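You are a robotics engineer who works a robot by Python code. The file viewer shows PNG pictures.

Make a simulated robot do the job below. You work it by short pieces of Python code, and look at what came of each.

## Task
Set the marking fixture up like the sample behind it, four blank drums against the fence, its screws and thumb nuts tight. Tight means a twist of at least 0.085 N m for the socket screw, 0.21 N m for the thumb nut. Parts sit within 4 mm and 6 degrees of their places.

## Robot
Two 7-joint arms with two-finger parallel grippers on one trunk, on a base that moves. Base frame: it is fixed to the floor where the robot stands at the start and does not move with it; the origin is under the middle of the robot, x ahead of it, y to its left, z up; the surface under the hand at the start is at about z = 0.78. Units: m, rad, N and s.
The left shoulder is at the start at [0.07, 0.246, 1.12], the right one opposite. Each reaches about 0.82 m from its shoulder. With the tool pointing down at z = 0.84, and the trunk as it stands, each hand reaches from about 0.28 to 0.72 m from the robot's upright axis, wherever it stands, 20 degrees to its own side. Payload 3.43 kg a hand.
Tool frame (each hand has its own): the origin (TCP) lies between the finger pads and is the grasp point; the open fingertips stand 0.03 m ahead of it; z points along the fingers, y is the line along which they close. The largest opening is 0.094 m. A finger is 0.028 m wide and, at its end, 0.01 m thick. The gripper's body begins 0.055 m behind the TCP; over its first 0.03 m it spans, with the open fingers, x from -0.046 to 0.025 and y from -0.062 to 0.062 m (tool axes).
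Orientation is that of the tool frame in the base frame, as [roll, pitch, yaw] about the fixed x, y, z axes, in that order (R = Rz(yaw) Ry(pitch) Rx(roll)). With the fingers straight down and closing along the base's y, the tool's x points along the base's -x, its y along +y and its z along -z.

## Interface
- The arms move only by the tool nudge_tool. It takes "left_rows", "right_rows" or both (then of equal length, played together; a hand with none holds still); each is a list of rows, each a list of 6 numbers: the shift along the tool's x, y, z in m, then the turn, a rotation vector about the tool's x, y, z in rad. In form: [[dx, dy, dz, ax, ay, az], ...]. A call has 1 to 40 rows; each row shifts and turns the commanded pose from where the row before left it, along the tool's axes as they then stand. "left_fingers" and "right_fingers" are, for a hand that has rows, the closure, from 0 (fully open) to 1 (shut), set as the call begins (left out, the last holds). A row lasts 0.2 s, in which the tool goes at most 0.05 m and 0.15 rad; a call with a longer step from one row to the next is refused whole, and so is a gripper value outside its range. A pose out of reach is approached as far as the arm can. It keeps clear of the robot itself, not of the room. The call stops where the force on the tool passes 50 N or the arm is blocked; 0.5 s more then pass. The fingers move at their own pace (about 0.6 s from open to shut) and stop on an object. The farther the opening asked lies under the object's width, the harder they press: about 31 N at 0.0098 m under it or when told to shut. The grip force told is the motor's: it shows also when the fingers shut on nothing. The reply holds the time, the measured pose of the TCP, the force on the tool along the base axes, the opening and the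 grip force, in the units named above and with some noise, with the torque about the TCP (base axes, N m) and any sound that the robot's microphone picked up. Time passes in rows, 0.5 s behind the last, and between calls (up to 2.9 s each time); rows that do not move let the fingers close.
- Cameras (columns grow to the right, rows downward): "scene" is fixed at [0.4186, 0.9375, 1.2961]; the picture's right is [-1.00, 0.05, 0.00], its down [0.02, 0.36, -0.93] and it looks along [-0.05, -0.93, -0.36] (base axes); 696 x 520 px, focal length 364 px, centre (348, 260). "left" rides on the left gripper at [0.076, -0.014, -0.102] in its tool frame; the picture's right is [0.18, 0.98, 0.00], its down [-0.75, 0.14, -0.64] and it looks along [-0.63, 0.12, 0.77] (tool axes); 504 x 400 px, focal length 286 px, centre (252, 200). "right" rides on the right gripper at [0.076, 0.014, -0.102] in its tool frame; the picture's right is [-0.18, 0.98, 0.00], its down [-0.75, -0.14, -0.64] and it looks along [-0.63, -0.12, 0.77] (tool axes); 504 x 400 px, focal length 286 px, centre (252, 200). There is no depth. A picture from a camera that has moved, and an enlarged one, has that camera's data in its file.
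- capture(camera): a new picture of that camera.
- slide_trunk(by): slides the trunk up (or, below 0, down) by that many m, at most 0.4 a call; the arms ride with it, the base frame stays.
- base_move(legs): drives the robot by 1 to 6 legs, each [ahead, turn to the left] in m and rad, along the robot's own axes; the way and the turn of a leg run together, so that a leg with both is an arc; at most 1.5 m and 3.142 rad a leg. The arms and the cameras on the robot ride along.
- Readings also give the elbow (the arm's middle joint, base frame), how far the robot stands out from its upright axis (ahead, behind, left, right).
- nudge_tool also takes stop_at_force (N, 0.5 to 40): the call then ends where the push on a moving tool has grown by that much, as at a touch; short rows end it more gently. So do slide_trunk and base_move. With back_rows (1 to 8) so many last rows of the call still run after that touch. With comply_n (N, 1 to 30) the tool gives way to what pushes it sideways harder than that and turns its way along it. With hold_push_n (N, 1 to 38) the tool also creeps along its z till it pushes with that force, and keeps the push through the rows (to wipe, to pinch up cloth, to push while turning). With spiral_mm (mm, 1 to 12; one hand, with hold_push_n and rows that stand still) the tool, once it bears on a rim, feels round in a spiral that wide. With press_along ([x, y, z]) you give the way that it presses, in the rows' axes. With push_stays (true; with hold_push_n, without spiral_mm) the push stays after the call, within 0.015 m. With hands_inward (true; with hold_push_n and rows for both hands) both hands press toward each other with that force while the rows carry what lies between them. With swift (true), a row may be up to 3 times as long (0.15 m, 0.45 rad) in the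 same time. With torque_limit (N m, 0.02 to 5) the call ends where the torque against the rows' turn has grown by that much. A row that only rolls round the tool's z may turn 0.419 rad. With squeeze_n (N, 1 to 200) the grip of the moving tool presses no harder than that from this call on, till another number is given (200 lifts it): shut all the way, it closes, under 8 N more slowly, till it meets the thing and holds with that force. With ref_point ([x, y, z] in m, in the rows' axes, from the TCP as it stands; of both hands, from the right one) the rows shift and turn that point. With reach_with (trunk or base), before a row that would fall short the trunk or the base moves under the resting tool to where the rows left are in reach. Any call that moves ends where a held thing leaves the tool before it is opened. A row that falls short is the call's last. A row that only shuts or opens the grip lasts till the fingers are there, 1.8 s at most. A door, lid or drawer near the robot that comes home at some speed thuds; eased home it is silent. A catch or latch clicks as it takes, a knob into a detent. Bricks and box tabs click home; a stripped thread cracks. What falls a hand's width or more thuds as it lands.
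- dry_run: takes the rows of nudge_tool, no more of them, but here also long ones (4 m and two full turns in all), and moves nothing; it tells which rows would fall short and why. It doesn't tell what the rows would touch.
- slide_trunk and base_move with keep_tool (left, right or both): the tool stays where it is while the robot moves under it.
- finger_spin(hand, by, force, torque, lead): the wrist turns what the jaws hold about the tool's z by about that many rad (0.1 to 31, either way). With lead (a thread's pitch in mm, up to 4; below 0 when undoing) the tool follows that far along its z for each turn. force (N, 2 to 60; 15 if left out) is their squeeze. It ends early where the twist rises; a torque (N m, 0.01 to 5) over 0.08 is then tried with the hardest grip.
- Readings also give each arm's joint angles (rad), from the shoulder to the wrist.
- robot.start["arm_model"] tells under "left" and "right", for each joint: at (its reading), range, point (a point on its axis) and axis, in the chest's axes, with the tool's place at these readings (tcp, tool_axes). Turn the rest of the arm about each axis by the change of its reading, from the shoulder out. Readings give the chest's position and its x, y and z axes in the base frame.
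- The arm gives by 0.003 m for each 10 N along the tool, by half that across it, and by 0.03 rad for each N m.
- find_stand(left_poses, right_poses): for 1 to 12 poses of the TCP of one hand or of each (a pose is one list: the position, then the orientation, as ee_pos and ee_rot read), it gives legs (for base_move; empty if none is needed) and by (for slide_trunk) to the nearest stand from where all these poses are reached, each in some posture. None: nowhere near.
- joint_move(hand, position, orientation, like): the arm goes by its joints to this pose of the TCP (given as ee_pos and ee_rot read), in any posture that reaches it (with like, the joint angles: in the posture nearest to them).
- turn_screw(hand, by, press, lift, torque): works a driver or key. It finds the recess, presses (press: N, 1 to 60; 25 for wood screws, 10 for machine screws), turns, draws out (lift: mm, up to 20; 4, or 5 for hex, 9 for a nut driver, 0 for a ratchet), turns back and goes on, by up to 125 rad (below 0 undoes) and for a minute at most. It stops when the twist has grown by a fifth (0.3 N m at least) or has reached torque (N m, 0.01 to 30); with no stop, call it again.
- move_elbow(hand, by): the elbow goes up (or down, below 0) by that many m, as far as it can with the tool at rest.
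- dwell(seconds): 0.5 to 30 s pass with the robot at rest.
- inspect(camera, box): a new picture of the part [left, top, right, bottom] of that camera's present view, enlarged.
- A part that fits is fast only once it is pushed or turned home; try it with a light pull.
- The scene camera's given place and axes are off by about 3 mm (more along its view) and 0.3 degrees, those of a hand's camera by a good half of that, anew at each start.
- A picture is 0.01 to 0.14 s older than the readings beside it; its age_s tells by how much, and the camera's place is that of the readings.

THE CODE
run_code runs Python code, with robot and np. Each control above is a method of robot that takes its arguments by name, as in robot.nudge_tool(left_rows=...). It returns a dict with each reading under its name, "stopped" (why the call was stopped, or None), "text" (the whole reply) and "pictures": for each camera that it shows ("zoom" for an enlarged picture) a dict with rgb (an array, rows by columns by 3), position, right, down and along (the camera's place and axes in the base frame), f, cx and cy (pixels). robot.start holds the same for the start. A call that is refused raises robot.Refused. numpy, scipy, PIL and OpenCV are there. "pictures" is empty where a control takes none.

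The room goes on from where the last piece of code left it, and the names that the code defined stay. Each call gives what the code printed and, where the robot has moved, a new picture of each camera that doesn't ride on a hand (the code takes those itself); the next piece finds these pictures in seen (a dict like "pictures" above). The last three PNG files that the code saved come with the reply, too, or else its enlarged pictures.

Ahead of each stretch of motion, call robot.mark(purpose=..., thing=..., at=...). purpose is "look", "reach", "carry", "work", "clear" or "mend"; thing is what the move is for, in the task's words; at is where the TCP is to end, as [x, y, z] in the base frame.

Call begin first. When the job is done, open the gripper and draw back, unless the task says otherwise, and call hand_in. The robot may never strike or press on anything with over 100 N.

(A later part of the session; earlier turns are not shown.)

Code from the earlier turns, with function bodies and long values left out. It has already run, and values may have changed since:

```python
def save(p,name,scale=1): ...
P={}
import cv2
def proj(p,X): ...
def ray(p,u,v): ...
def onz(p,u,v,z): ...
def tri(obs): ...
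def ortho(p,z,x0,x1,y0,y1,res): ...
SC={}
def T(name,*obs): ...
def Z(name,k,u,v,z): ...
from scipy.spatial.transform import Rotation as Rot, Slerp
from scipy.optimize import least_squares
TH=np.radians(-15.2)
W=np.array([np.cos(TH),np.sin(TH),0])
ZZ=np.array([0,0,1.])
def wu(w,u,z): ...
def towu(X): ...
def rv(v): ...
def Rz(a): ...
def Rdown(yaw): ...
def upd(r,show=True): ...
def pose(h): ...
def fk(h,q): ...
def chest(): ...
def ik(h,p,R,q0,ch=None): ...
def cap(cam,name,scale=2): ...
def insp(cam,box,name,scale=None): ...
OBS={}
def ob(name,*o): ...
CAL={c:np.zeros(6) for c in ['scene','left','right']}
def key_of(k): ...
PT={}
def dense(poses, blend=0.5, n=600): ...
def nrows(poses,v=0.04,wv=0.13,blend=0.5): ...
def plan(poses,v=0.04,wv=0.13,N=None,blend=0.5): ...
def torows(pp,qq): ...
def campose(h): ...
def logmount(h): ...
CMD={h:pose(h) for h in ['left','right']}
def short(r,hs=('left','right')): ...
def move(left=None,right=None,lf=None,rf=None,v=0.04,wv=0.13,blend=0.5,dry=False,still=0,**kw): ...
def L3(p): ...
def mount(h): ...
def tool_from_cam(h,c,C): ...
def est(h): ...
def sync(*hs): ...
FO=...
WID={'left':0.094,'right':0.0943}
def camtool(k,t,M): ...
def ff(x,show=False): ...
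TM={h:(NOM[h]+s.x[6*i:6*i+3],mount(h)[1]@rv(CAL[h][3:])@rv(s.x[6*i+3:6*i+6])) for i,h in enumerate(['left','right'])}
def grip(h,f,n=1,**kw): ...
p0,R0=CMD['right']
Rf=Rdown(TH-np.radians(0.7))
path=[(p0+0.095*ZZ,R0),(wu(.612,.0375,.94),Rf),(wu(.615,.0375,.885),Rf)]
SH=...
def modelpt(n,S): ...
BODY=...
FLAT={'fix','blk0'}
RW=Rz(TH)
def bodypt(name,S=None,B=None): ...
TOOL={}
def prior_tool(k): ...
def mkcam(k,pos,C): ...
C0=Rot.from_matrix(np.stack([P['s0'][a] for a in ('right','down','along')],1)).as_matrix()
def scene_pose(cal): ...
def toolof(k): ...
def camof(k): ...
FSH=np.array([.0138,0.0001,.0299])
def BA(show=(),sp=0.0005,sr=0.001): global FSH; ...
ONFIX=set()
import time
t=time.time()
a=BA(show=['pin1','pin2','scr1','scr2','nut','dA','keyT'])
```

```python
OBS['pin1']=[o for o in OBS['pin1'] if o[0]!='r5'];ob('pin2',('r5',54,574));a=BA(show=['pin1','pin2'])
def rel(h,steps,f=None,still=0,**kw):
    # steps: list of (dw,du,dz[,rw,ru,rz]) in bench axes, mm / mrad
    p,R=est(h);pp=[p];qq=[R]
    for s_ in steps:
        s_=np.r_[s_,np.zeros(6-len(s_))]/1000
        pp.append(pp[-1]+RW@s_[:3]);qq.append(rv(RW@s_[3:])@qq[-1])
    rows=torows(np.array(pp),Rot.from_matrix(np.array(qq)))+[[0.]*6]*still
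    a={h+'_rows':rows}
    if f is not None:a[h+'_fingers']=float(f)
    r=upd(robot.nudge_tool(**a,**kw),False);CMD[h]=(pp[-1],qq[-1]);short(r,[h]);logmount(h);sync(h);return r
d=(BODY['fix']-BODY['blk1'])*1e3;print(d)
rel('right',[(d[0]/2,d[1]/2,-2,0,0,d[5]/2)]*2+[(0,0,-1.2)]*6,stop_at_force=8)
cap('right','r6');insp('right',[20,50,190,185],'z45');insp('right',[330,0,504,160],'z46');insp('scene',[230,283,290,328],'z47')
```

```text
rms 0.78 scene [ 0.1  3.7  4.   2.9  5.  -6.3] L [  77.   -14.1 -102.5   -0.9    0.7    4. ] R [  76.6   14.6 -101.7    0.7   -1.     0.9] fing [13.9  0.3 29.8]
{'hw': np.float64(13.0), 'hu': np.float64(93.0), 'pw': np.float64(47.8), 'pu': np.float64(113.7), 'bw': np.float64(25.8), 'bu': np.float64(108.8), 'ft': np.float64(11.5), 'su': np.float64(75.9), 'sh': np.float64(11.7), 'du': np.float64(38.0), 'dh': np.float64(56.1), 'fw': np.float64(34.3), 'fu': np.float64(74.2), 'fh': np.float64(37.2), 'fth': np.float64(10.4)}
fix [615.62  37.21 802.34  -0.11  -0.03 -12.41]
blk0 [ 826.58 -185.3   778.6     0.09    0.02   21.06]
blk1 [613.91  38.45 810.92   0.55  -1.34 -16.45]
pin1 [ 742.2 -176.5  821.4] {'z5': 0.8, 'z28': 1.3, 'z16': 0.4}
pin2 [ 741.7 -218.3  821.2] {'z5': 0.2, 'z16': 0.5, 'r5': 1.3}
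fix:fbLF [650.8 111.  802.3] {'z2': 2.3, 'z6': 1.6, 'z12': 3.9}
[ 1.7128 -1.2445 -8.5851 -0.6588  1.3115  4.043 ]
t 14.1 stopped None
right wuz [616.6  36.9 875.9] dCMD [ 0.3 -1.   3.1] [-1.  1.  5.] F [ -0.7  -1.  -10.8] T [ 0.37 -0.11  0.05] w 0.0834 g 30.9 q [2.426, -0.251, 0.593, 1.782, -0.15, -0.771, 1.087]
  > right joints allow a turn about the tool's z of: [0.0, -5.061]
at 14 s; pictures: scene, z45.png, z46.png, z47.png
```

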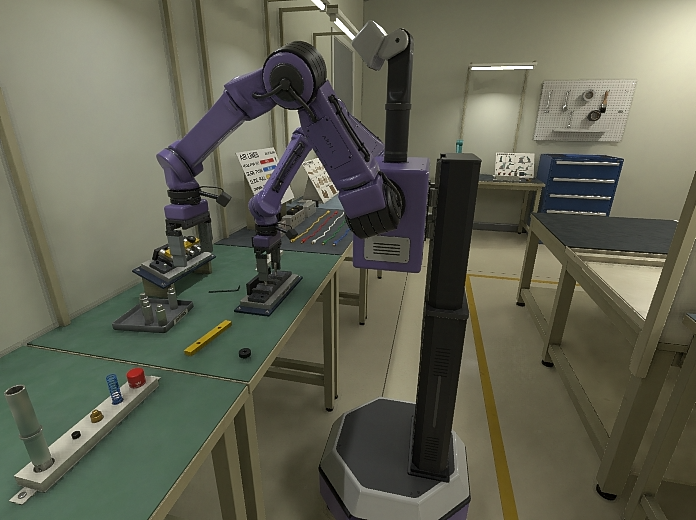

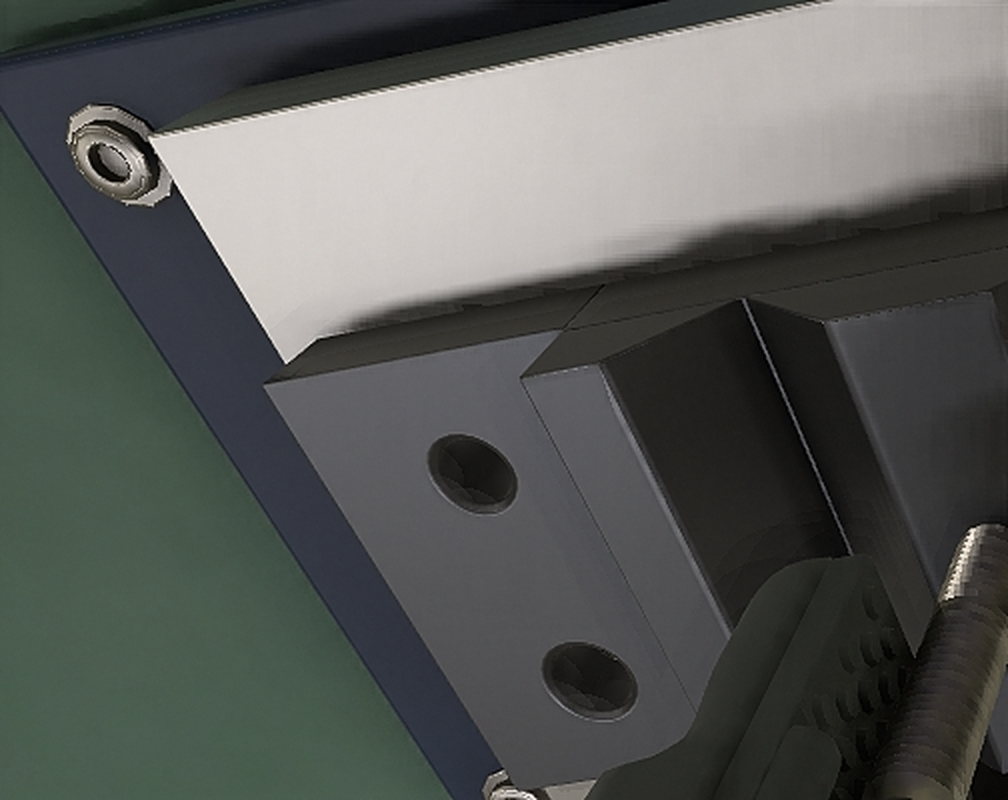

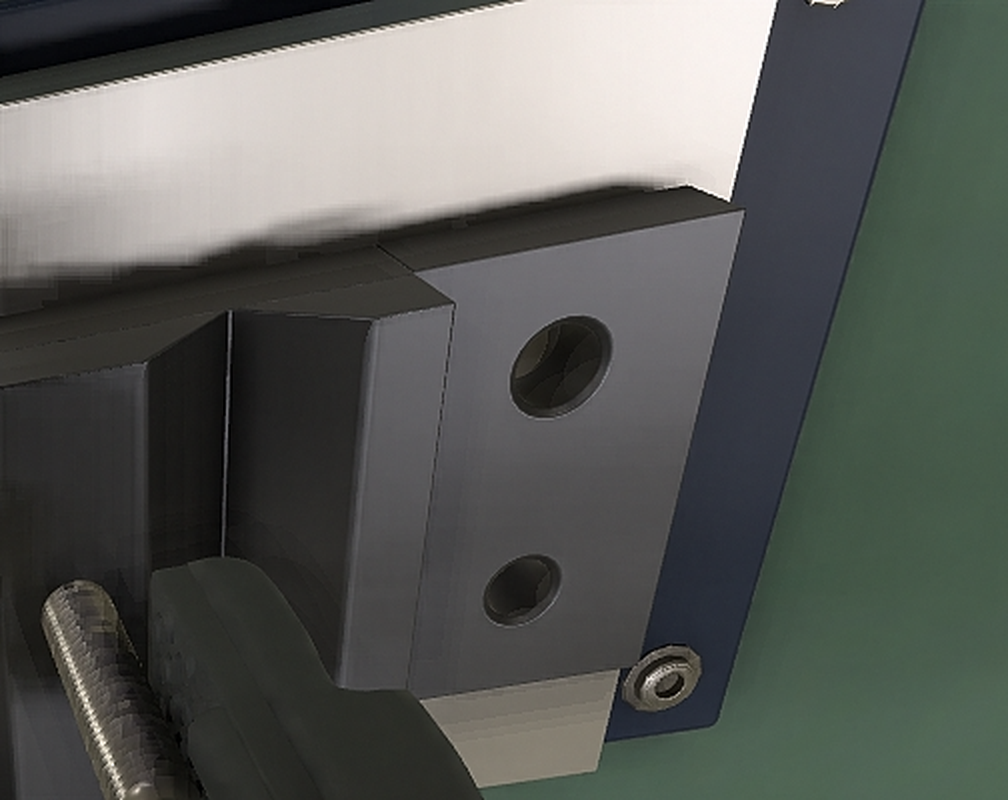

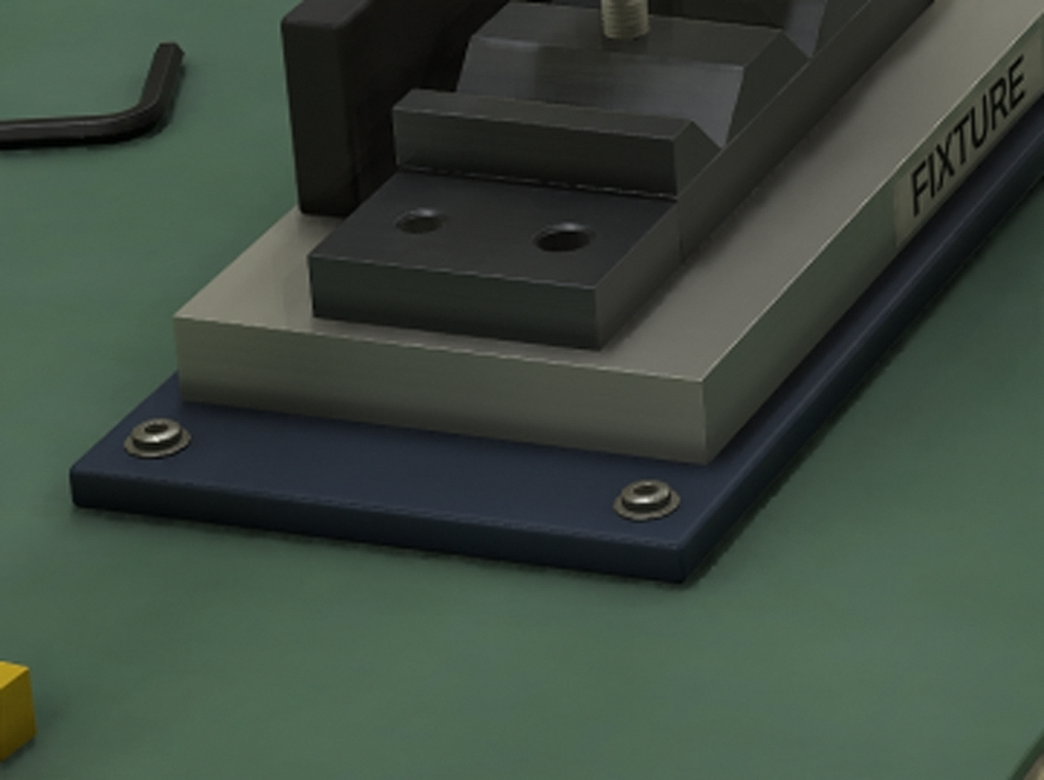

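```python
BODY['blk2']=BODY['fix'].copy()
ob('fix:pRF',('z45',149,135));ob('fix:pLB',('z46',597,771))
ob('blk2:bRF',('z45',263,384));ob('blk2:bRs',('z45',472.5,474));ob('blk2:bRb',('z45',590,682));ob('blk2:stepTR',('z45',521,377));ob('blk2:bRFb',('z45',318,338))
ob('blk2:bLF',('z46',746,210),('z47',595,289));ob('blk2:bLFb',('z46',691,185),('z47',600,350));ob('blk2:bLb',('z46',561.5,367),('z47',565,237));ob('blk2:bLs',('z46',522.5,591),('z47',421,221))
ob('blk2:stepT',('z46',456,302),('z47',675,140));ob('blk2:bLB',('z47',308,254));ob('blk2:bLBb',('z47',312,317));ob('blk2:stepTB',('z47',393,109))
a=BA();print((BODY['fix']-BODY['blk2'])*1e3)
```

```text
rms 0.77 scene [ 0.   4.   4.1  3.2  5.1 -6.3] L [  77.   -14.  -102.5   -0.9    0.5    3.8] R [  76.7   14.5 -101.8    0.5   -0.6    0.5] fing [13.9  0.3 29.8]
{'hw': np.float64(13.0), 'hu': np.float64(93.0), 'pw': np.float64(47.8), 'pu': np.float64(113.7), 'bw': np.float64(25.8), 'bu': np.float64(108.8), 'ft': np.float64(11.6), 'su': np.float64(75.9), 'sh': np.float64(11.8), 'du': np.float64(38.0), 'dh': np.float64(56.1), 'fw': np.float64(34.3), 'fu': np.float64(74.3), 'fh': np.float64(37.2), 'fth': np.float64(10.3)}
fix [615.68  37.17 802.26  -0.13  -0.03 -12.43]
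blk0 [ 826.68 -185.37  778.55    0.09    0.01   21.29]
blk1 [613.98  38.4  810.8    0.46  -1.44 -16.45]
blk2 [614.79  37.28 802.63  -0.38  -1.29  -7.72]
fix:fbLF [650.9 111.  802.2] {'z2': 2.3, 'z6': 1.6, 'z12': 3.9}
[ 0.887  -0.115  -0.3705  0.2482  1.2686 -4.7184]
at 14 s; pictures: none, as the robot has not moved
```

```python
rel('right',[(0.9,-0.1,0.6,0,0,-4.5),(0,0,0),(0,0,0),(0,0,-1.3),(0,0,-1.3)],still=1)
insp('right',[20,50,190,185],'z48');insp('right',[330,0,504,160],'z49');insp('scene',[230,283,290,328],'z50')
```

```text
t 15.3 stopped None
right wuz [616.7  37.1 876.2] dCMD [-0.3 -0.2  2.6] [-1.  0. -5.] F [-1.7 -0.9 -2.9] T [-0.19  0.08  0.03] w 0.0834 g 30.7 q [2.424, -0.253, 0.592, 1.775, -0.143, -0.777, 1.093]
  > right joints allow a turn about the tool's z of: [0.0, -5.061]
at 15 s; pictures: scene, z48.png, z49.png, z50.png
```

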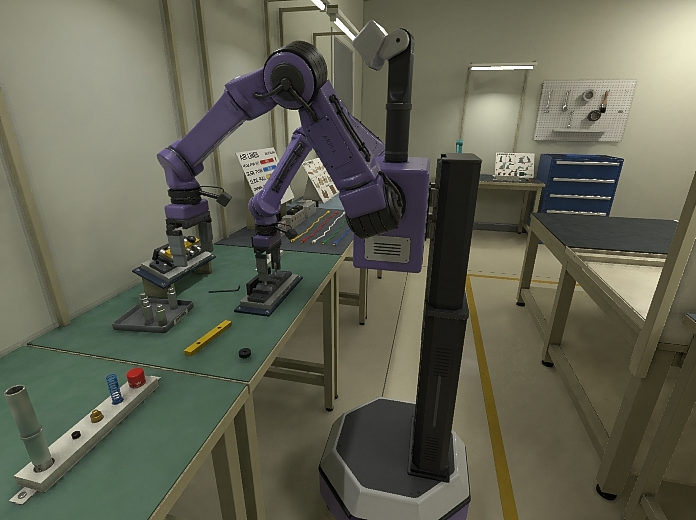

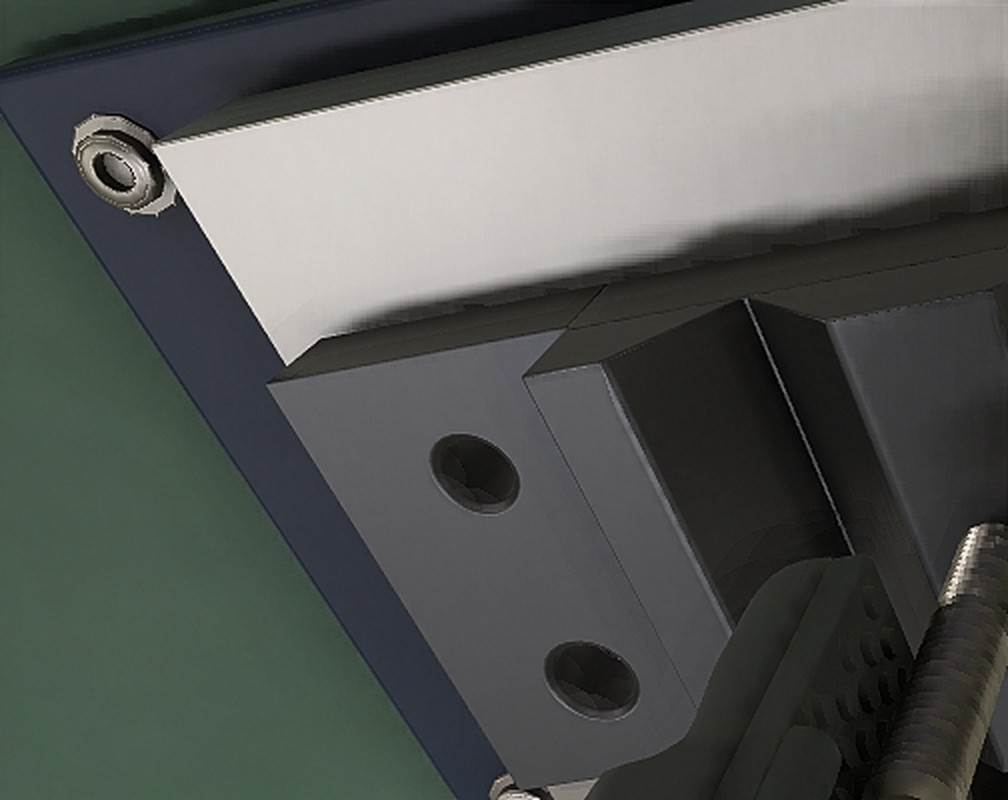

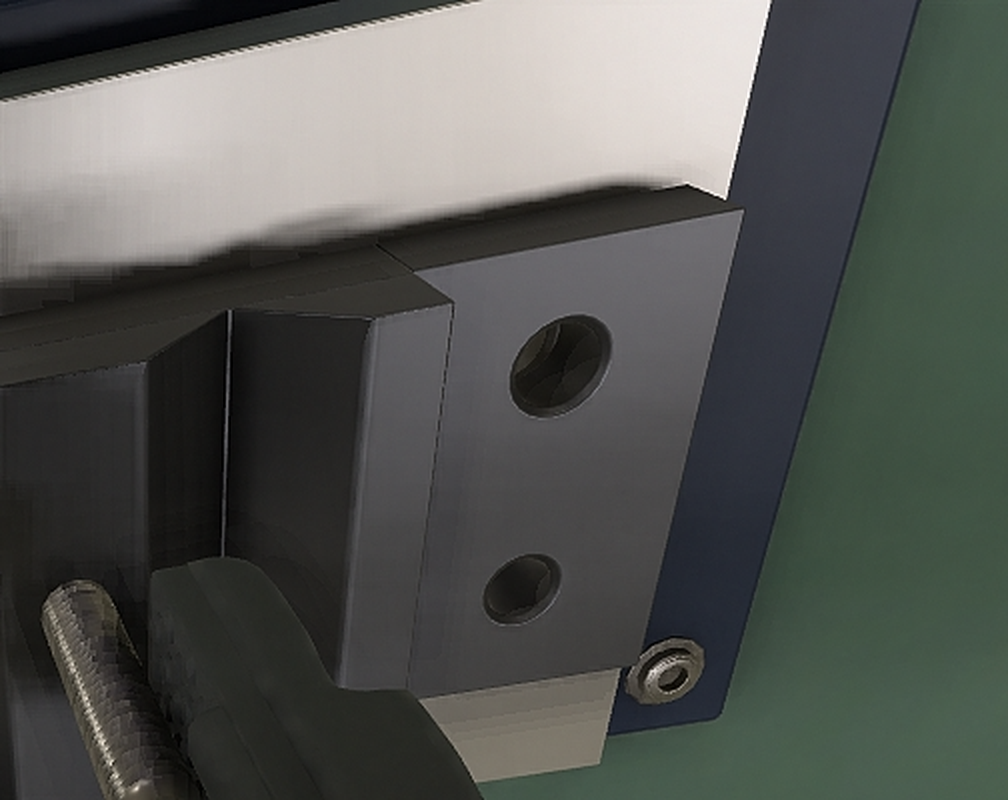

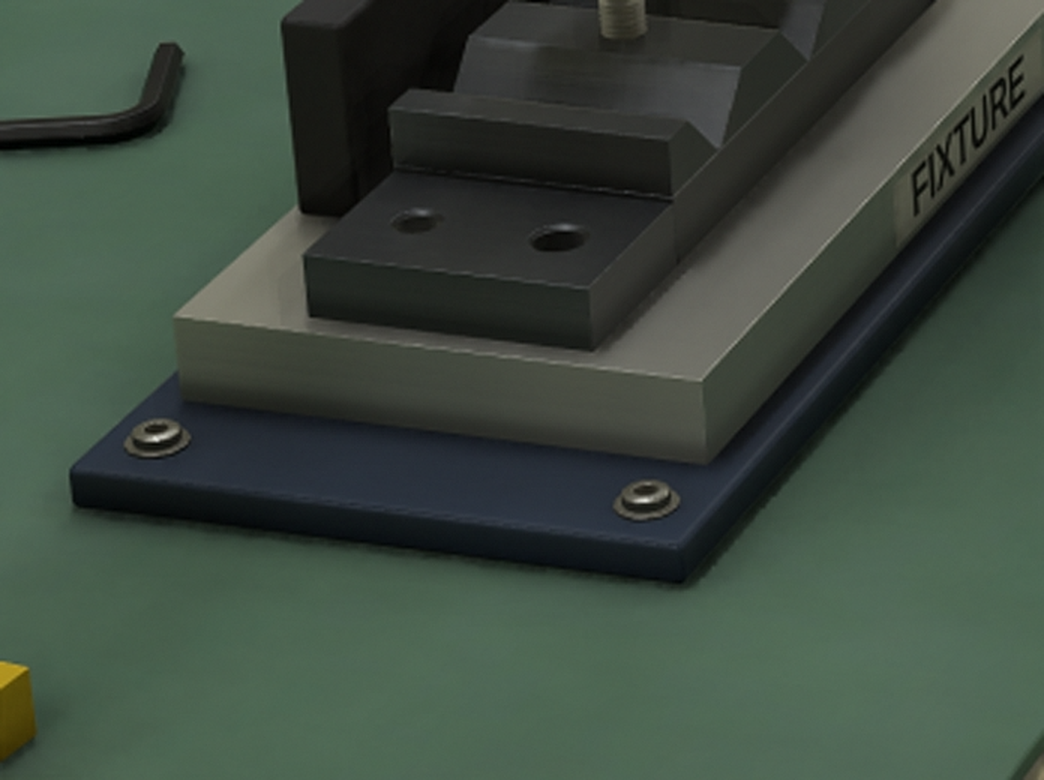

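```python
BODY['blk3']=BODY['fix'].copy();FLAT.add('blk3');ONFIX.add('blk3')
ob('fix:pRF',('z48',156,144));ob('fix:pLB',('z49',600,764))
ob('blk3:bRF',('z48',267,383));ob('blk3:bRs',('z48',475,473.5));ob('blk3:bRb',('z48',592,681));ob('blk3:stepTR',('z48',523,377));ob('blk3:bRFb',('z48',322,337))
ob('blk3:bLF',('z49',745,209),('z50',589,289));ob('blk3:bLFb',('z49',690,184),('z50',594,350));ob('blk3:bLb',('z49',561,366),('z50',559,237));ob('blk3:bLs',('z49',522,590),('z50',416,221))
ob('blk3:stepT',('z49',454,302),('z50',669,140));ob('blk3:bLB',('z50',303,254));ob('blk3:bLBb',('z50',307,317));ob('blk3:stepTB',('z50',389,109))
a=BA();print((BODY['fix']-BODY['blk3'])*1e3)
for n in ['Lb','Ls','Rb','Rs']:print(n,towu(bodypt('blk3:b'+n)-bodypt('fix:'+n))*1e3)
```

```text
rms 0.78 scene [ 0.2  4.1  4.6  3.4  4.9 -6.2] L [  77.1  -14.  -102.6   -0.8    0.5    3.6] R [  76.8   14.5 -101.9   -0.3   -0.2    0.5] fing [13.9  0.3 29.8]
{'hw': np.float64(13.1), 'hu': np.float64(93.0), 'pw': np.float64(47.8), 'pu': np.float64(113.6), 'bw': np.float64(25.8), 'bu': np.float64(108.8), 'ft': np.float64(11.6), 'su': np.float64(75.9), 'sh': np.float64(11.8), 'du': np.float64(38.0), 'dh': np.float64(56.0), 'fw': np.float64(34.2), 'fu': np.float64(74.2), 'fh': np.float64(37.1), 'fth': np.float64(10.3)}
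fix [615.68  37.17 802.51  -0.2   -0.02 -12.43]
blk0 [ 826.68 -185.32  778.73    0.11    0.01   21.54]
blk1 [614.03  38.3  810.79   1.38  -1.98 -16.12]
blk2 [614.84  37.17 802.6    0.66  -1.63  -7.38]
blk3 [614.96  37.21 802.55   0.07   0.04 -15.54]
fix:fbLF [650.8 111.  802.5] {'z2': 2.2, 'z6': 1.6, 'z12': 3.9}
[ 0.7181 -0.0337 -0.0357 -0.2615 -0.0605  3.1146]
Lb [-0.4274  0.0695 11.7079]
Ls [-0.4286 -0.0118 11.7063]
Rb [-1.008  -0.0037 11.6578]
Rs [-1.0068  0.0776 11.6594]
at 15 s; pictures: none, as the robot has not moved
```

```python
rel('right',[(0,0,2.5),(0.5,0,0,0,0,2.5),(0,0,0)],still=1)
insp('right',[20,50,190,185],'z51');insp('right',[330,0,504,160],'z52');insp('scene',[230,283,290,328],'z53')
def track(k0,k1,uv,r=14,search=30):
    # sub-pixel shift of a patch between two pictures, in displayed coordinates
    g=lambda k:cv2.resize(cv2.cvtColor(P[k]['rgb'],cv2.COLOR_RGB2GRAY).astype(np.float32),None,fx=SC[k],fy=SC[k],interpolation=cv2.INTER_CUBIC)
    A,B=g(k0),g(k1);u,v=int(round(uv[0])),int(round(uv[1]))
    pad=r+search+2;A=cv2.copyMakeBorder(A,pad,pad,pad,pad,cv2.BORDER_REPLICATE);B=cv2.copyMakeBorder(B,pad,pad,pad,pad,cv2.BORDER_REPLICATE);u+=pad;v+=pad
    m=cv2.matchTemplate(B[v-r-search:v+r+search+1,u-r-search:u+r+search+1],A[v-r:v+r+1,u-r:u+r+1],cv2.TM_CCOEFF_NORMED)
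    j,i=np.unravel_index(m[1:-1,1:-1].argmax(),(m.shape[0]-2,m.shape[1]-2));j+=1;i+=1
    sx=(m[j,i-1]-m[j,i+1])/(2*(m[j,i-1]-2*m[j,i]+m[j,i+1]));sy=(m[j-1,i]-m[j+1,i])/(2*(m[j-1,i]-2*m[j,i]+m[j+1,i]))
    return uv[0]+i-search+sx,uv[1]+j-search+sy,m[j,i]
def carry_obs(mp,b0,b1):
    for n in list(OBS):
        for k,u,v in list(OBS[n]):
            if k in mp and (n.startswith(b0+':') or n.startswith('fix:')):
                if n.startswith('fix:') and P[k]['cam']=='scene': continue
                rr=55 if n[-2:] in('Lb','Ls','Rb','Rs') and P[k]['cam']!='scene' else 25
                x,y,q=track(k,mp[k],(u,v),rr,14);print(n,k,round(x-u,1),round(y-v,1),round(float(q),2),end=' | ')
                if q>0.8: ob(n.replace(b0+':',b1+':'),(mp[k],x,y))
BODY['blk4']=BODY['fix'].copy();carry_obs({'z48':'z51','z49':'z52','z50':'z53'},'blk3','blk4')
a=BA();print((BODY['fix']-BODY['blk4'])*1e3)
for n in ['Lb','Ls','Rb','Rs']:print(n,towu(bodypt('blk4:b'+n)-bodypt('fix:'+n))*1e3)
```

```text
t 16.2 stopped None
right wuz [616.9  36.8 876.2] dCMD [ 0.1 -0.1 -2.9] [-0. -1. -3.] F [-0.8  0.3 -9.2] T [ 0.33  0.06 -0.01] w 0.0834 g 31.4 q [2.426, -0.251, 0.592, 1.778, -0.145, -0.775, 1.091]
  > right joints allow a turn about the tool's z of: [0.0, -5.061]
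fix:pLB z49 1.8 -1.6 0.99 | fix:pRF z48 1.0 -2.0 0.99 | blk3:bRF z48 1.1 -0.9 0.95 | blk3:bRs z48 0.1 -0.1 1.0 | blk3:bRb z48 0.2 -0.2 0.99 | blk3:stepTR z48 -0.0 -0.2 0.98 | blk3:bRFb z48 -0.3 -0.2 1.0 | blk3:bLF z49 1.2 -0.1 0.96 | blk3:bLF z50 0.2 -0.3 0.95 | blk3:bLFb z49 0.5 -0.3 0.99 | blk3:bLFb z50 -0.2 -0.2 1.0 | blk3:bLb z49 -0.4 -0.4 0.99 | blk3:bLb z50 -0.1 -0.8 0.98 | blk3:bLs z49 -0.5 -0.4 0.99 | blk3:bLs z50 -0.1 -0.8 0.97 | blk3:stepT z49 -0.1 -0.3 0.97 | blk3:stepT z50 -0.1 -0.6 0.98 | blk3:bLB z50 0.1 -0.6 1.0 | blk3:bLBb z50 0.2 -0.3 1.0 | blk3:stepTB z50 0.2 -0.5 0.99 | rms 0.78 scene [ 0.2  4.   4.8  3.4  4.8 -6.3] L [  77.1  -14.  -102.7   -0.7    0.5    3.4] R [  76.9   14.5 -102.    -0.6   -0.3    0.3] fing [13.9  0.4 29.8]
{'hw': np.float64(13.1), 'hu': np.float64(93.0), 'pw': np.float64(47.8), 'pu': np.float64(113.5), 'bw': np.float64(25.8), 'bu': np.float64(108.8), 'ft': np.float64(11.6), 'su': np.float64(75.9), 'sh': np.float64(11.8), 'du': np.float64(38.0), 'dh': np.float64(56.0), 'fw': np.float64(34.2), 'fu': np.float64(74.2), 'fh': np.float64(37.1), 'fth': np.float64(10.3)}
fix [615.65  37.12 802.64  -0.2   -0.02 -12.33]
blk0 [ 826.65 -185.33  778.85    0.11    0.     21.75]
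blk1 [614.01  38.24 810.89   1.57  -1.96 -15.95]
blk2 [614.82  37.11 802.71   0.86  -1.64  -7.21]
blk3 [614.94  37.15 802.67   0.08   0.04 -15.4 ]
blk4 [615.    37.   802.73   0.25   2.27 -15.32]
fix:fbLF [650.8 110.9 802.6] {'z2': 2.2, 'z6': 1.6, 'z12': 3.9}
[ 0.6476  0.1171 -0.0945 -0.4463 -2.2828  2.9839]
Lb [-0.3431 -0.085  11.8131]
Ls [-0.3442 -0.1629 11.7534]
Rb [-0.8993 -0.1552 11.6737]
Rs [-0.8982 -0.0773 11.7334]
at 16 s; pictures: scene, z51.png, z52.png, z53.png
```

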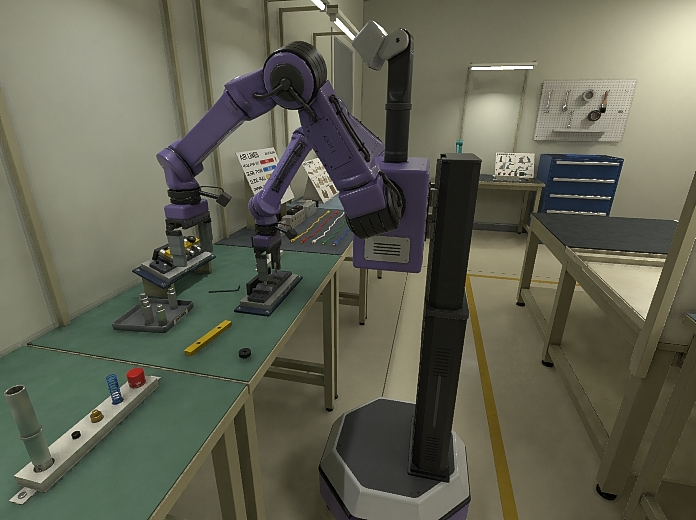

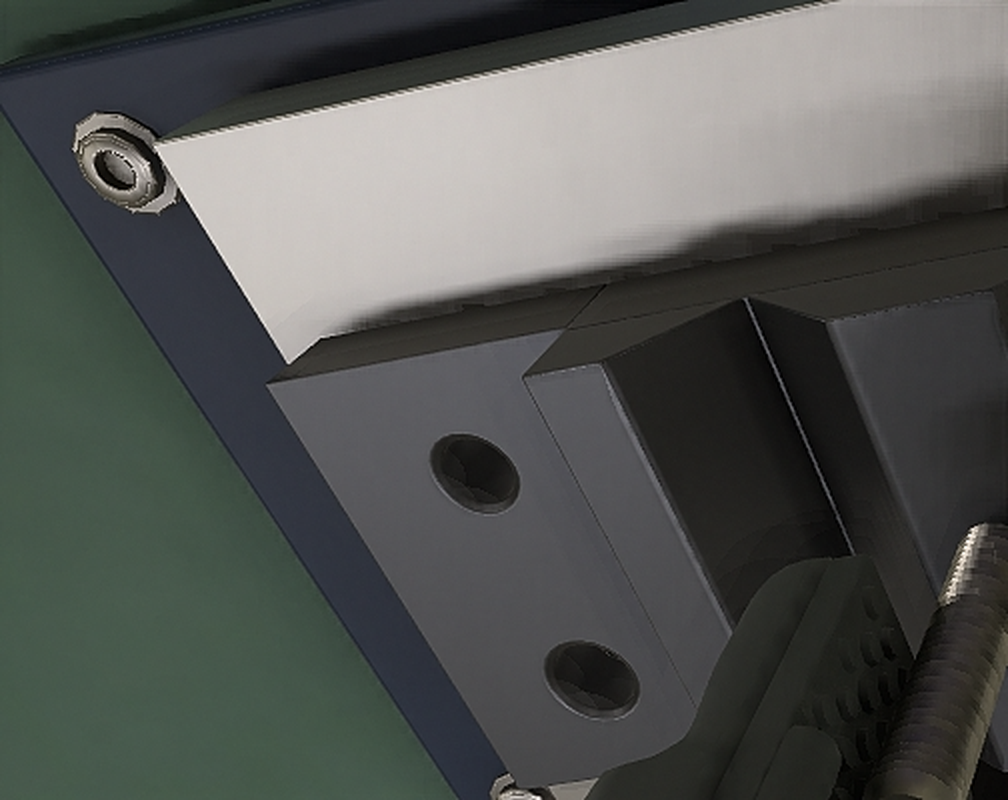

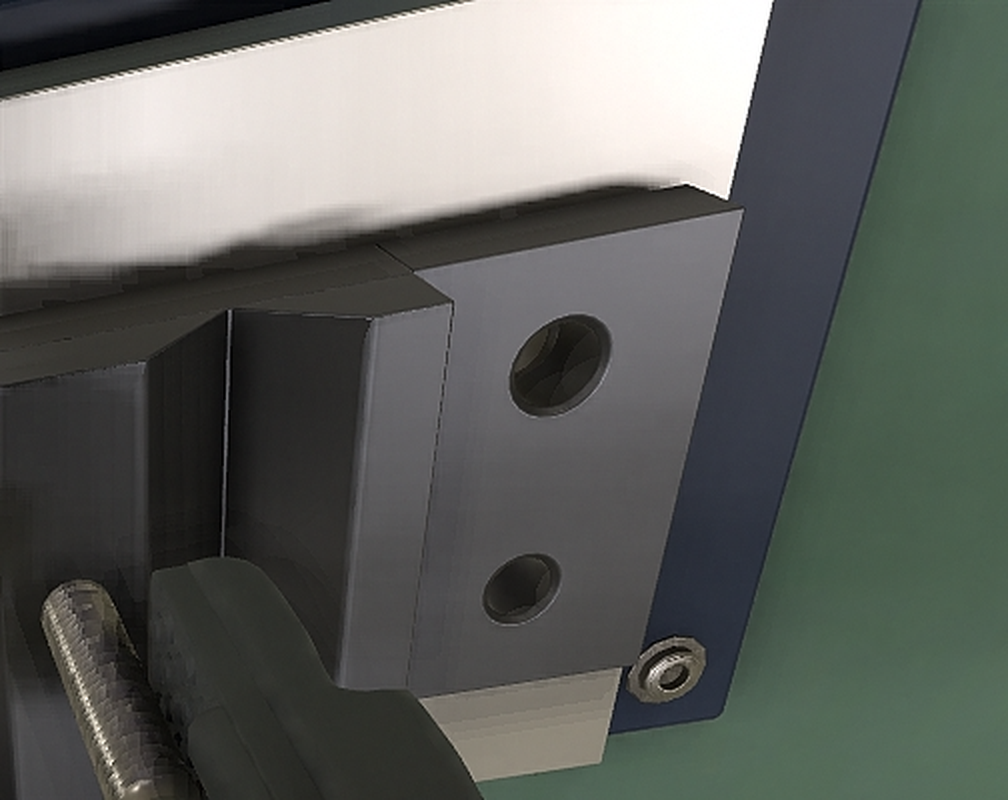

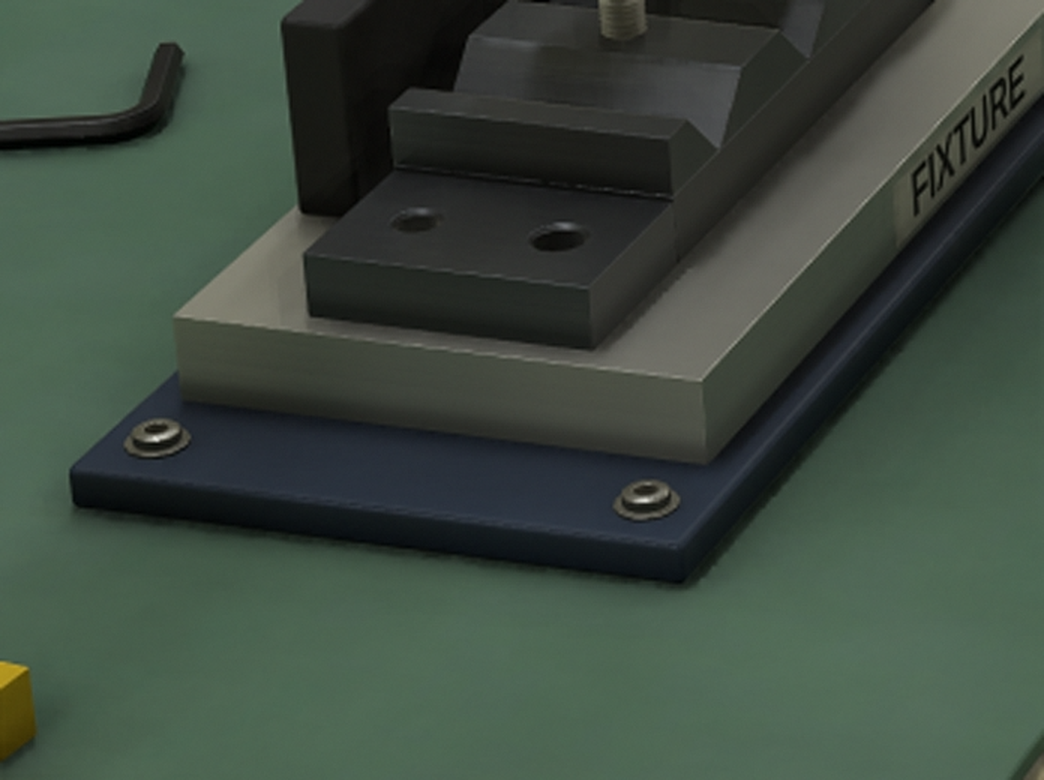

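```python
rel('right',[(0.9,0.1,0.5,0,0,4.0),(0,0,0),(0,0,0),(0,0,-1.8),(0,0,-1.7)],still=1)
insp('right',[20,50,190,185],'z54');insp('right',[330,0,504,160],'z55');insp('scene',[230,283,290,328],'z56')
BODY['blk5']=BODY['fix'].copy();FLAT.add('blk5');ONFIX.add('blk5');carry_obs({'z48':'z54','z49':'z55','z50':'z56'},'blk3','blk5')
a=BA();print((BODY['fix']-BODY['blk5'])*1e3)
for n in ['Lb','Ls','Rb','Rs']:print(n,towu(bodypt('blk5:b'+n)-bodypt('fix:'+n))*1e3)
import os
for k in ['z54','z55','z56']: os.remove(k+'.png')
```

```text
t 17.5 stopped None
right wuz [616.7  37.5 877. ] dCMD [-0.7  0.7  3.4] [-0.  0.  5.] F [-0.7 -0.1  0.2] T [-0.07  0.05 -0.03] w 0.0834 g 30.7 q [2.421, -0.251, 0.592, 1.772, -0.145, -0.782, 1.084]
  > right joints allow a turn about the tool's z of: [0.0, -5.061]
fix:pLB z49 0.0 -2.6 0.99 | fix:pRF z48 3.6 -17.2 0.64 | blk3:bRF z48 5.9 -4.3 0.87 | blk3:bRs z48 1.5 -1.7 0.99 | blk3:bRb z48 1.0 -1.9 0.99 | blk3:stepTR z48 1.9 -1.9 0.98 | blk3:bRFb z48 2.6 -2.1 0.99 | blk3:bLF z49 3.7 1.1 0.89 | blk3:bLF z50 -0.3 -2.0 0.94 | blk3:bLFb z49 -2.0 0.1 1.0 | blk3:bLFb z50 -1.0 -0.8 0.99 | blk3:bLb z49 -1.7 -0.1 0.99 | blk3:bLb z50 -0.9 -2.0 0.98 | blk3:bLs z49 -1.6 -0.3 0.98 | blk3:bLs z50 -1.8 -1.3 0.95 | blk3:stepT z49 -1.4 -0.3 0.93 | blk3:stepT z50 -1.8 -2.1 0.98 | blk3:bLB z50 -1.0 -1.0 0.99 | blk3:bLBb z50 -0.7 -0.4 0.99 | blk3:stepTB z50 -2.5 -0.8 0.99 | rms 0.81 scene [ 0.4  4.2  4.8  3.5  4.6 -6.4] L [  77.   -14.  -102.6   -0.6    0.6    3.3] R [  76.9   14.5 -101.9   -0.9   -0.3   -0. ] fing [13.9  0.3 29.8]
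{'hw': np.float64(13.1), 'hu': np.float64(93.0), 'pw': np.float64(47.8), 'pu': np.float64(113.6), 'bw': np.float64(25.8), 'bu': np.float64(108.8), 'ft': np.float64(11.7), 'su': np.float64(75.9), 'sh': np.float64(11.8), 'du': np.float64(38.0), 'dh': np.float64(56.0), 'fw': np.float64(34.2), 'fu': np.float64(74.2), 'fh': np.float64(37.1), 'fth': np.float64(10.3)}
fix [615.64  37.15 802.56  -0.22  -0.02 -12.12]
blk0 [ 826.73 -185.29  778.73    0.09    0.     22.01]
blk1 [614.01  38.27 810.77   1.51  -2.08 -15.71]
blk2 [614.83  37.14 802.59   0.71  -1.73  -6.97]
blk3 [614.93  37.21 802.58   0.03   0.04 -15.11]
blk4 [615.    37.03 802.61   0.08   2.22 -15.08]
blk5 [616.06  36.85 802.58   0.12   0.02  -7.62]
fix:fbLF [650.8 110.9 802.5] {'z2': 2.1, 'z6': 1.6, 'z12': 3.8}
blk5:bRF [589.4 -71.8 814.3] {'z54': 4.7}
blk5:bLF [591.  145.9 814.3] {'z55': 4.1, 'z56': 1.0}
[-0.4155  0.2944 -0.0206 -0.3431 -0.0388 -4.5002]
Lb [-0.0034 -0.3505 11.7445]
Ls [-0.0023 -0.2329 11.7434]
Rb [ 0.8349 -0.2412 11.6796]
Rs [ 0.8338 -0.3587 11.6807]
at 18 s; pictures: scene, 112_zoom.png, 113_zoom.png, 114_zoom.png
```

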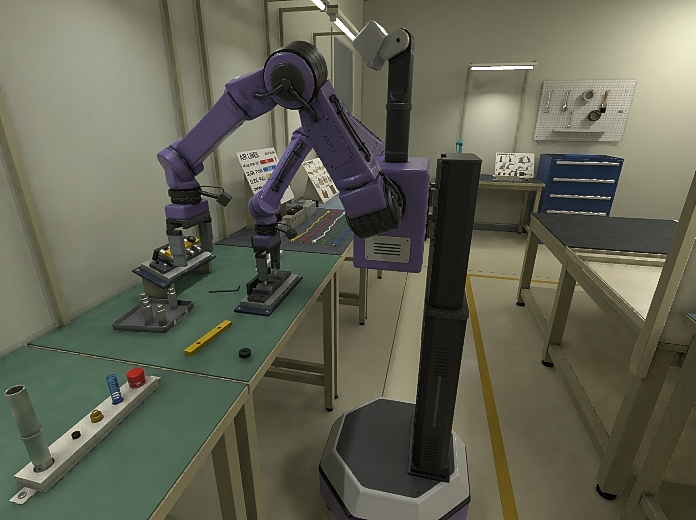

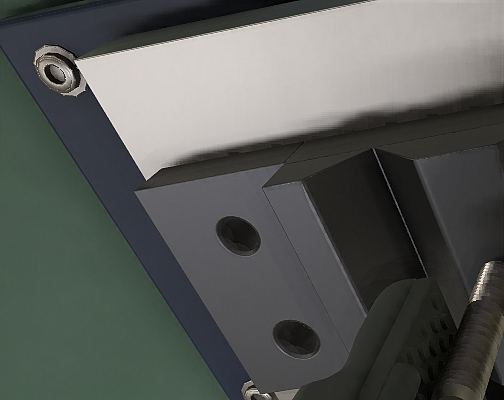

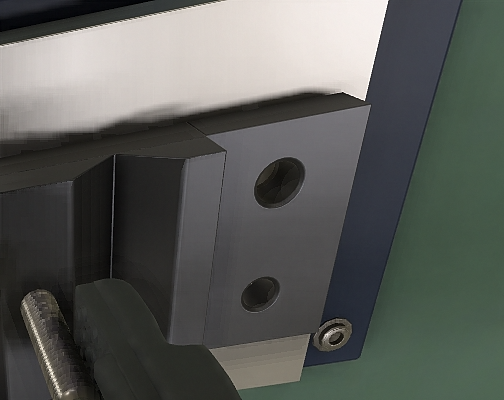

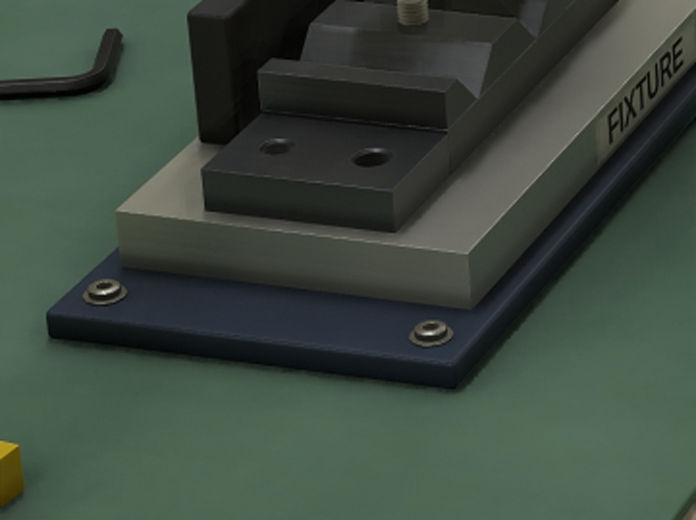

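```python
for b in ['blk1','blk2','blk4']:
    BODY.pop(b)
    for n in [n for n in OBS if n.startswith(b+':')]: OBS.pop(n)
def fo(w): return float(np.clip(1-w/0.094,0,1))
sync('right');p0,R0=CMD['right']
robot.mark(purpose='clear',thing='V-block',at=L3(p0+0.04*ZZ))
rel('right',[(0,0,0),(0,0,8),(0,0,16),(0,0,16)],f=0.0)
Rf=Rdown(TH-0.012)
g=PT['pin1']+0.020*ZZ
robot.mark(purpose='reach',thing='first dowel pin',at=L3(g))
move(right=[(g+0.075*ZZ,Rf),(g,Rf)],rf=fo(0.026),v=0.035,blend=0.45)
cap('right','r7');insp('right',[190,70,330,181],'z57');insp('scene',[245,235,295,272.5],'z58')
```

```text
t 21.1 stopped None
right wuz [616.8  35.6 910.9] dCMD [ 0.4 -1.6 -5.9] [ 0. -1.  1.] F [-0.2 -0.1 -0.1] T [-0.01  0.01  0.02] w 0.0941 g 0.1 q [2.496, -0.208, 0.623, 1.789, -0.103, -0.859, 1.091]
  > right joints allow a turn about the tool's z of: [0.175, -5.411]
t 23.9 stopped None
right wuz [ 743.7 -176.5  842.2] dCMD [1.3 0.  0.6] [-2. -4.  4.] F [ 0.1 -0.3 -0.5] T [-0.   -0.03  0.03] w 0.0264 g 0.0 q [2.18, 0.18, 0.297, 1.538, -0.295, -0.862, 0.661]
  > right joints allow a turn about the tool's z of: [2.967, -4.189]
at 24 s; pictures: scene, r7.png, z57.png, z58.png
```

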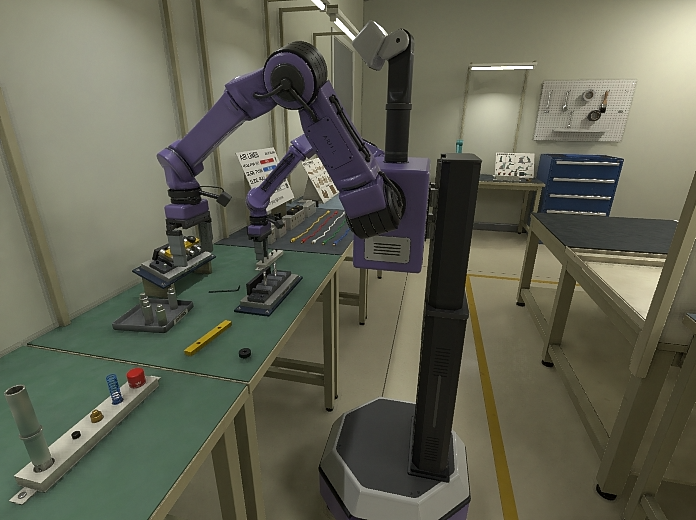

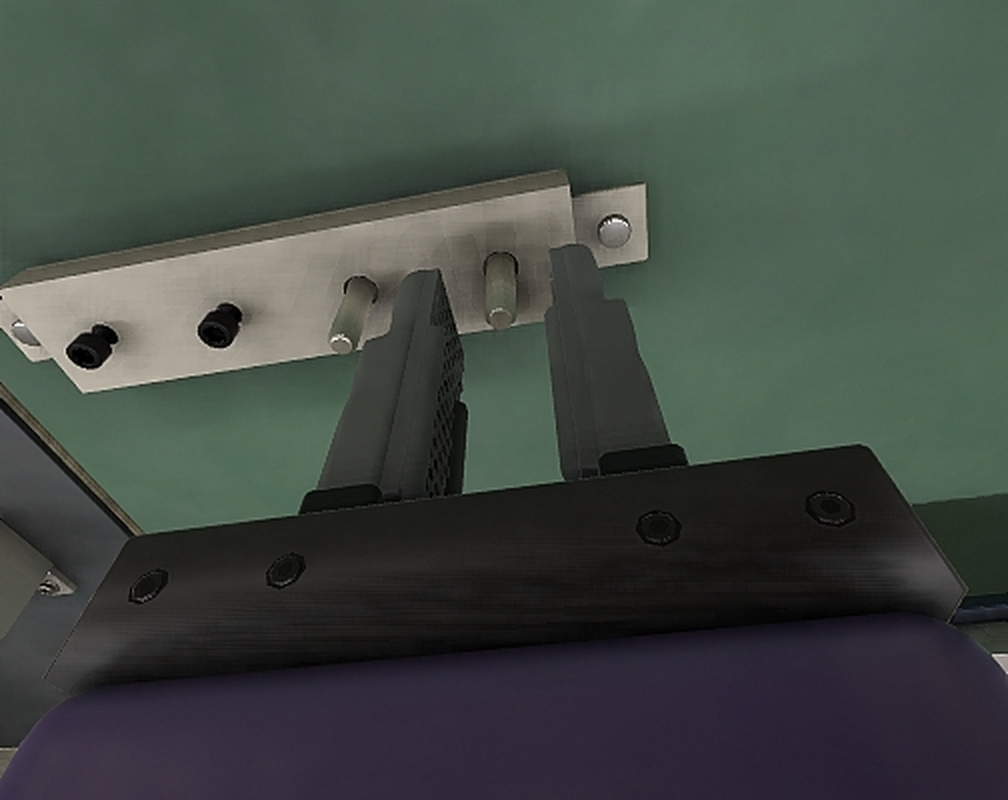

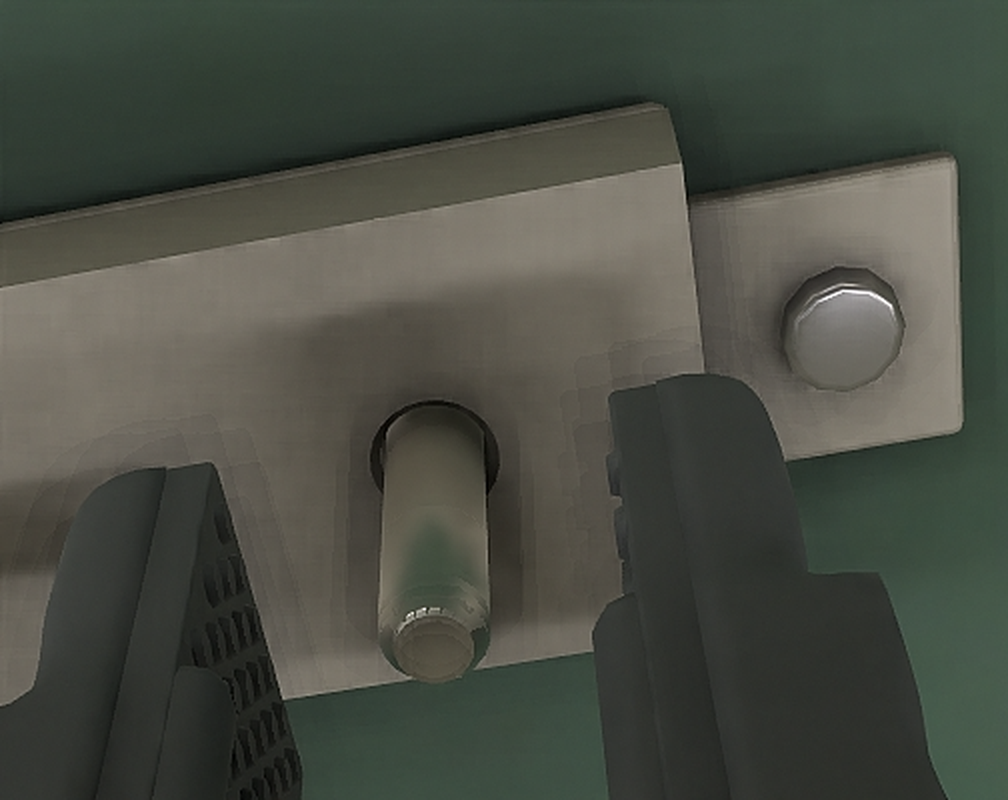

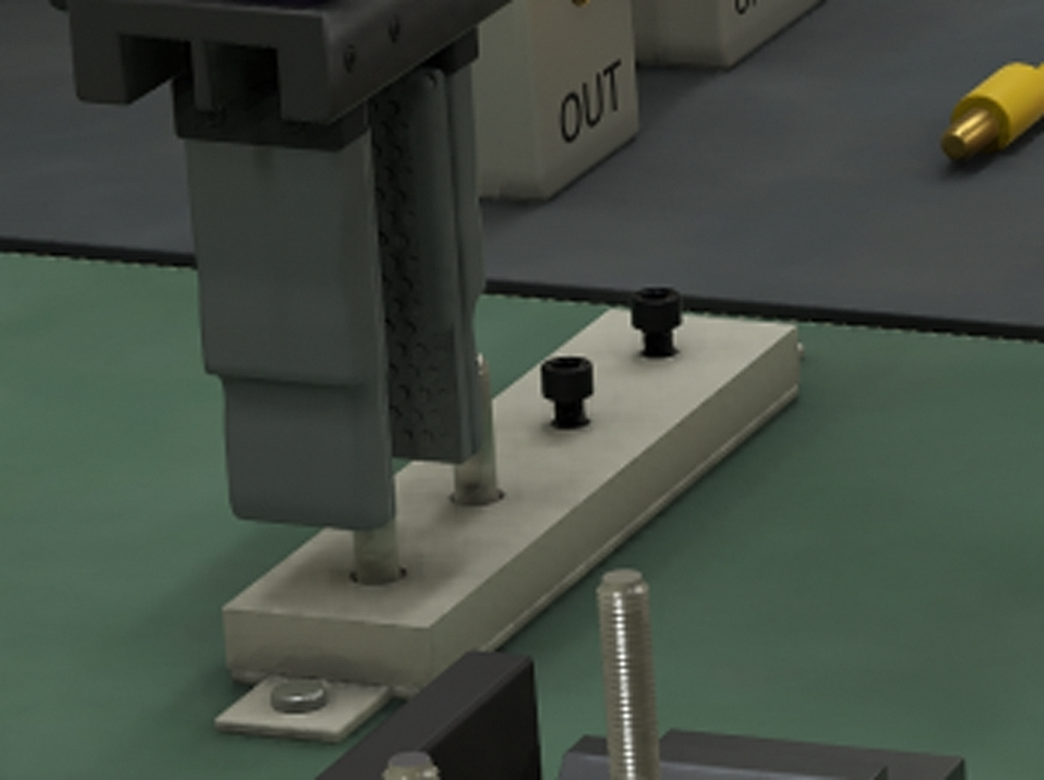

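```python
ob('pin1',('z57',434,652));ob('pin1b',('z57',435,456));ob('pin2',('r7',340,345));ob('hLF',('z57',683,163));ob('scr1',('r7',214,332));ob('scr2',('r7',84,355));ob('hRB',('r7',82,393))
a=BA(show=['pin1','pin1b','pin2','scr1','scr2'])
def intool(k,X): p,R=toolof(k);return (R.T@(X-p)*1e3).round(2)
print(intool('z57',PT['pin1']),intool('z57',PT['pin1b']))
```

```text
rms 0.82 scene [ 0.9  3.9  4.8  3.2  4.4 -6. ] L [  77.2  -14.1 -102.8   -0.6    0.7    3.4] R [  76.8   14.7 -102.    -0.5   -1.2   -0.4] fing [13.9  0.4 29.9]
{'hw': np.float64(13.0), 'hu': np.float64(93.0), 'pw': np.float64(47.8), 'pu': np.float64(113.6), 'bw': np.float64(25.8), 'bu': np.float64(108.8), 'ft': np.float64(11.8), 'su': np.float64(75.9), 'sh': np.float64(11.8), 'du': np.float64(38.0), 'dh': np.float64(56.1), 'fw': np.float64(34.2), 'fu': np.float64(74.2), 'fh': np.float64(37.1), 'fth': np.float64(10.3)}
fix [615.49  37.02 802.62  -0.18  -0.03 -12.12]
blk0 [ 826.53 -185.41  778.72    0.07    0.01   21.79]
blk3 [614.75  37.11 802.64   0.01   0.03 -15.09]
blk5 [615.86  36.76 802.64   0.11   0.02  -7.77]
pin1 [ 742.4 -176.7  821.8] {'z5': 0.1, 'z28': 2.4, 'z16': 1.0, 'z57': 2.1}
pin2 [ 741.7 -218.7  821.5] {'z5': 0.5, 'z16': 0.6, 'r5': 1.4, 'r7': 0.8}
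pin1b [ 742.2 -176.7  793.6] {'z5': 0.6, 'z28': 0.6, 'z16': 2.9, 'z57': 1.8}
scr1 [ 741.1 -260.6  805.6] {'z17': 2.1, 'z28': 2.2, 'z16': 0.6, 'z32': 0.3, 'r7': 2.1}
scr2 [ 740.5 -302.5  805.8] {'z17': 1.0, 'z28': 0.4, 'z16': 0.4, 'z32': 0.8, 'r7': 1.2}
fix:fbLF [650.6 110.8 802.6] {'z2': 2.2, 'z6': 1.6, 'z12': 3.8}
blk5:bRF [589.2 -71.8 814.4] {'z54': 4.7}
blk5:bLF [590.9 145.8 814.4] {'z55': 4.0, 'z56': 1.2}
[ 1.92 -0.36 20.03] [ 2.17 -0.34 48.2 ]
at 24 s; pictures: none, as the robot has not moved
```

```python
grip('right',1.0);sync('right');p0,R0=CMD['right']
H=bodypt('blk5:bLb');print(towu(H))
tg=H+0.065*ZZ+0.002*W
robot.mark(purpose='carry',thing='first dowel pin into the V-block',at=L3(H+0.033*ZZ))
up=p0.copy();up[2]=0.95;ov=tg.copy();ov[2]=0.95
path=[(up,R0),(ov,Rf),(tg,Rf)]
move(right=path,dry=True)
move(right=path,v=0.04,blend=0.4,still=1)
cap('right','r8');insp('right',[200,75,300,154],'z59');insp('scene',[230,268,290,313],'z60')
```

```text
t 24.4 stopped None
right wuz [ 743.7 -176.5  841.7] dCMD [1.3 0.  0.1] [-2. -4.  4.] F [-0.4  0.2 -0.3] T [-0.06  0.02  0.02] w 0.0066 g 30.9 q [2.18, 0.178, 0.295, 1.538, -0.295, -0.862, 0.661]
  > right joints allow a turn about the tool's z of: [2.967, -4.189]
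[0.6035 0.1299 0.8144]
15 every row is in reach
t 28.0 stopped None
right wuz [606.2 130.4 880.1] dCMD [0.7 0.5 0.7] [ 2. -0. -5.] F [ 0.1 -0.3 -0.4] T [0.   0.   0.01] w 0.0066 g 30.9 q [2.196, -0.278, 0.84, 1.52, -0.417, -1.035, 1.515]
  > right joints allow a turn about the tool's z of: [0.175, -5.236]
at 28 s; pictures: scene, r8.png, z59.png, z60.png
```

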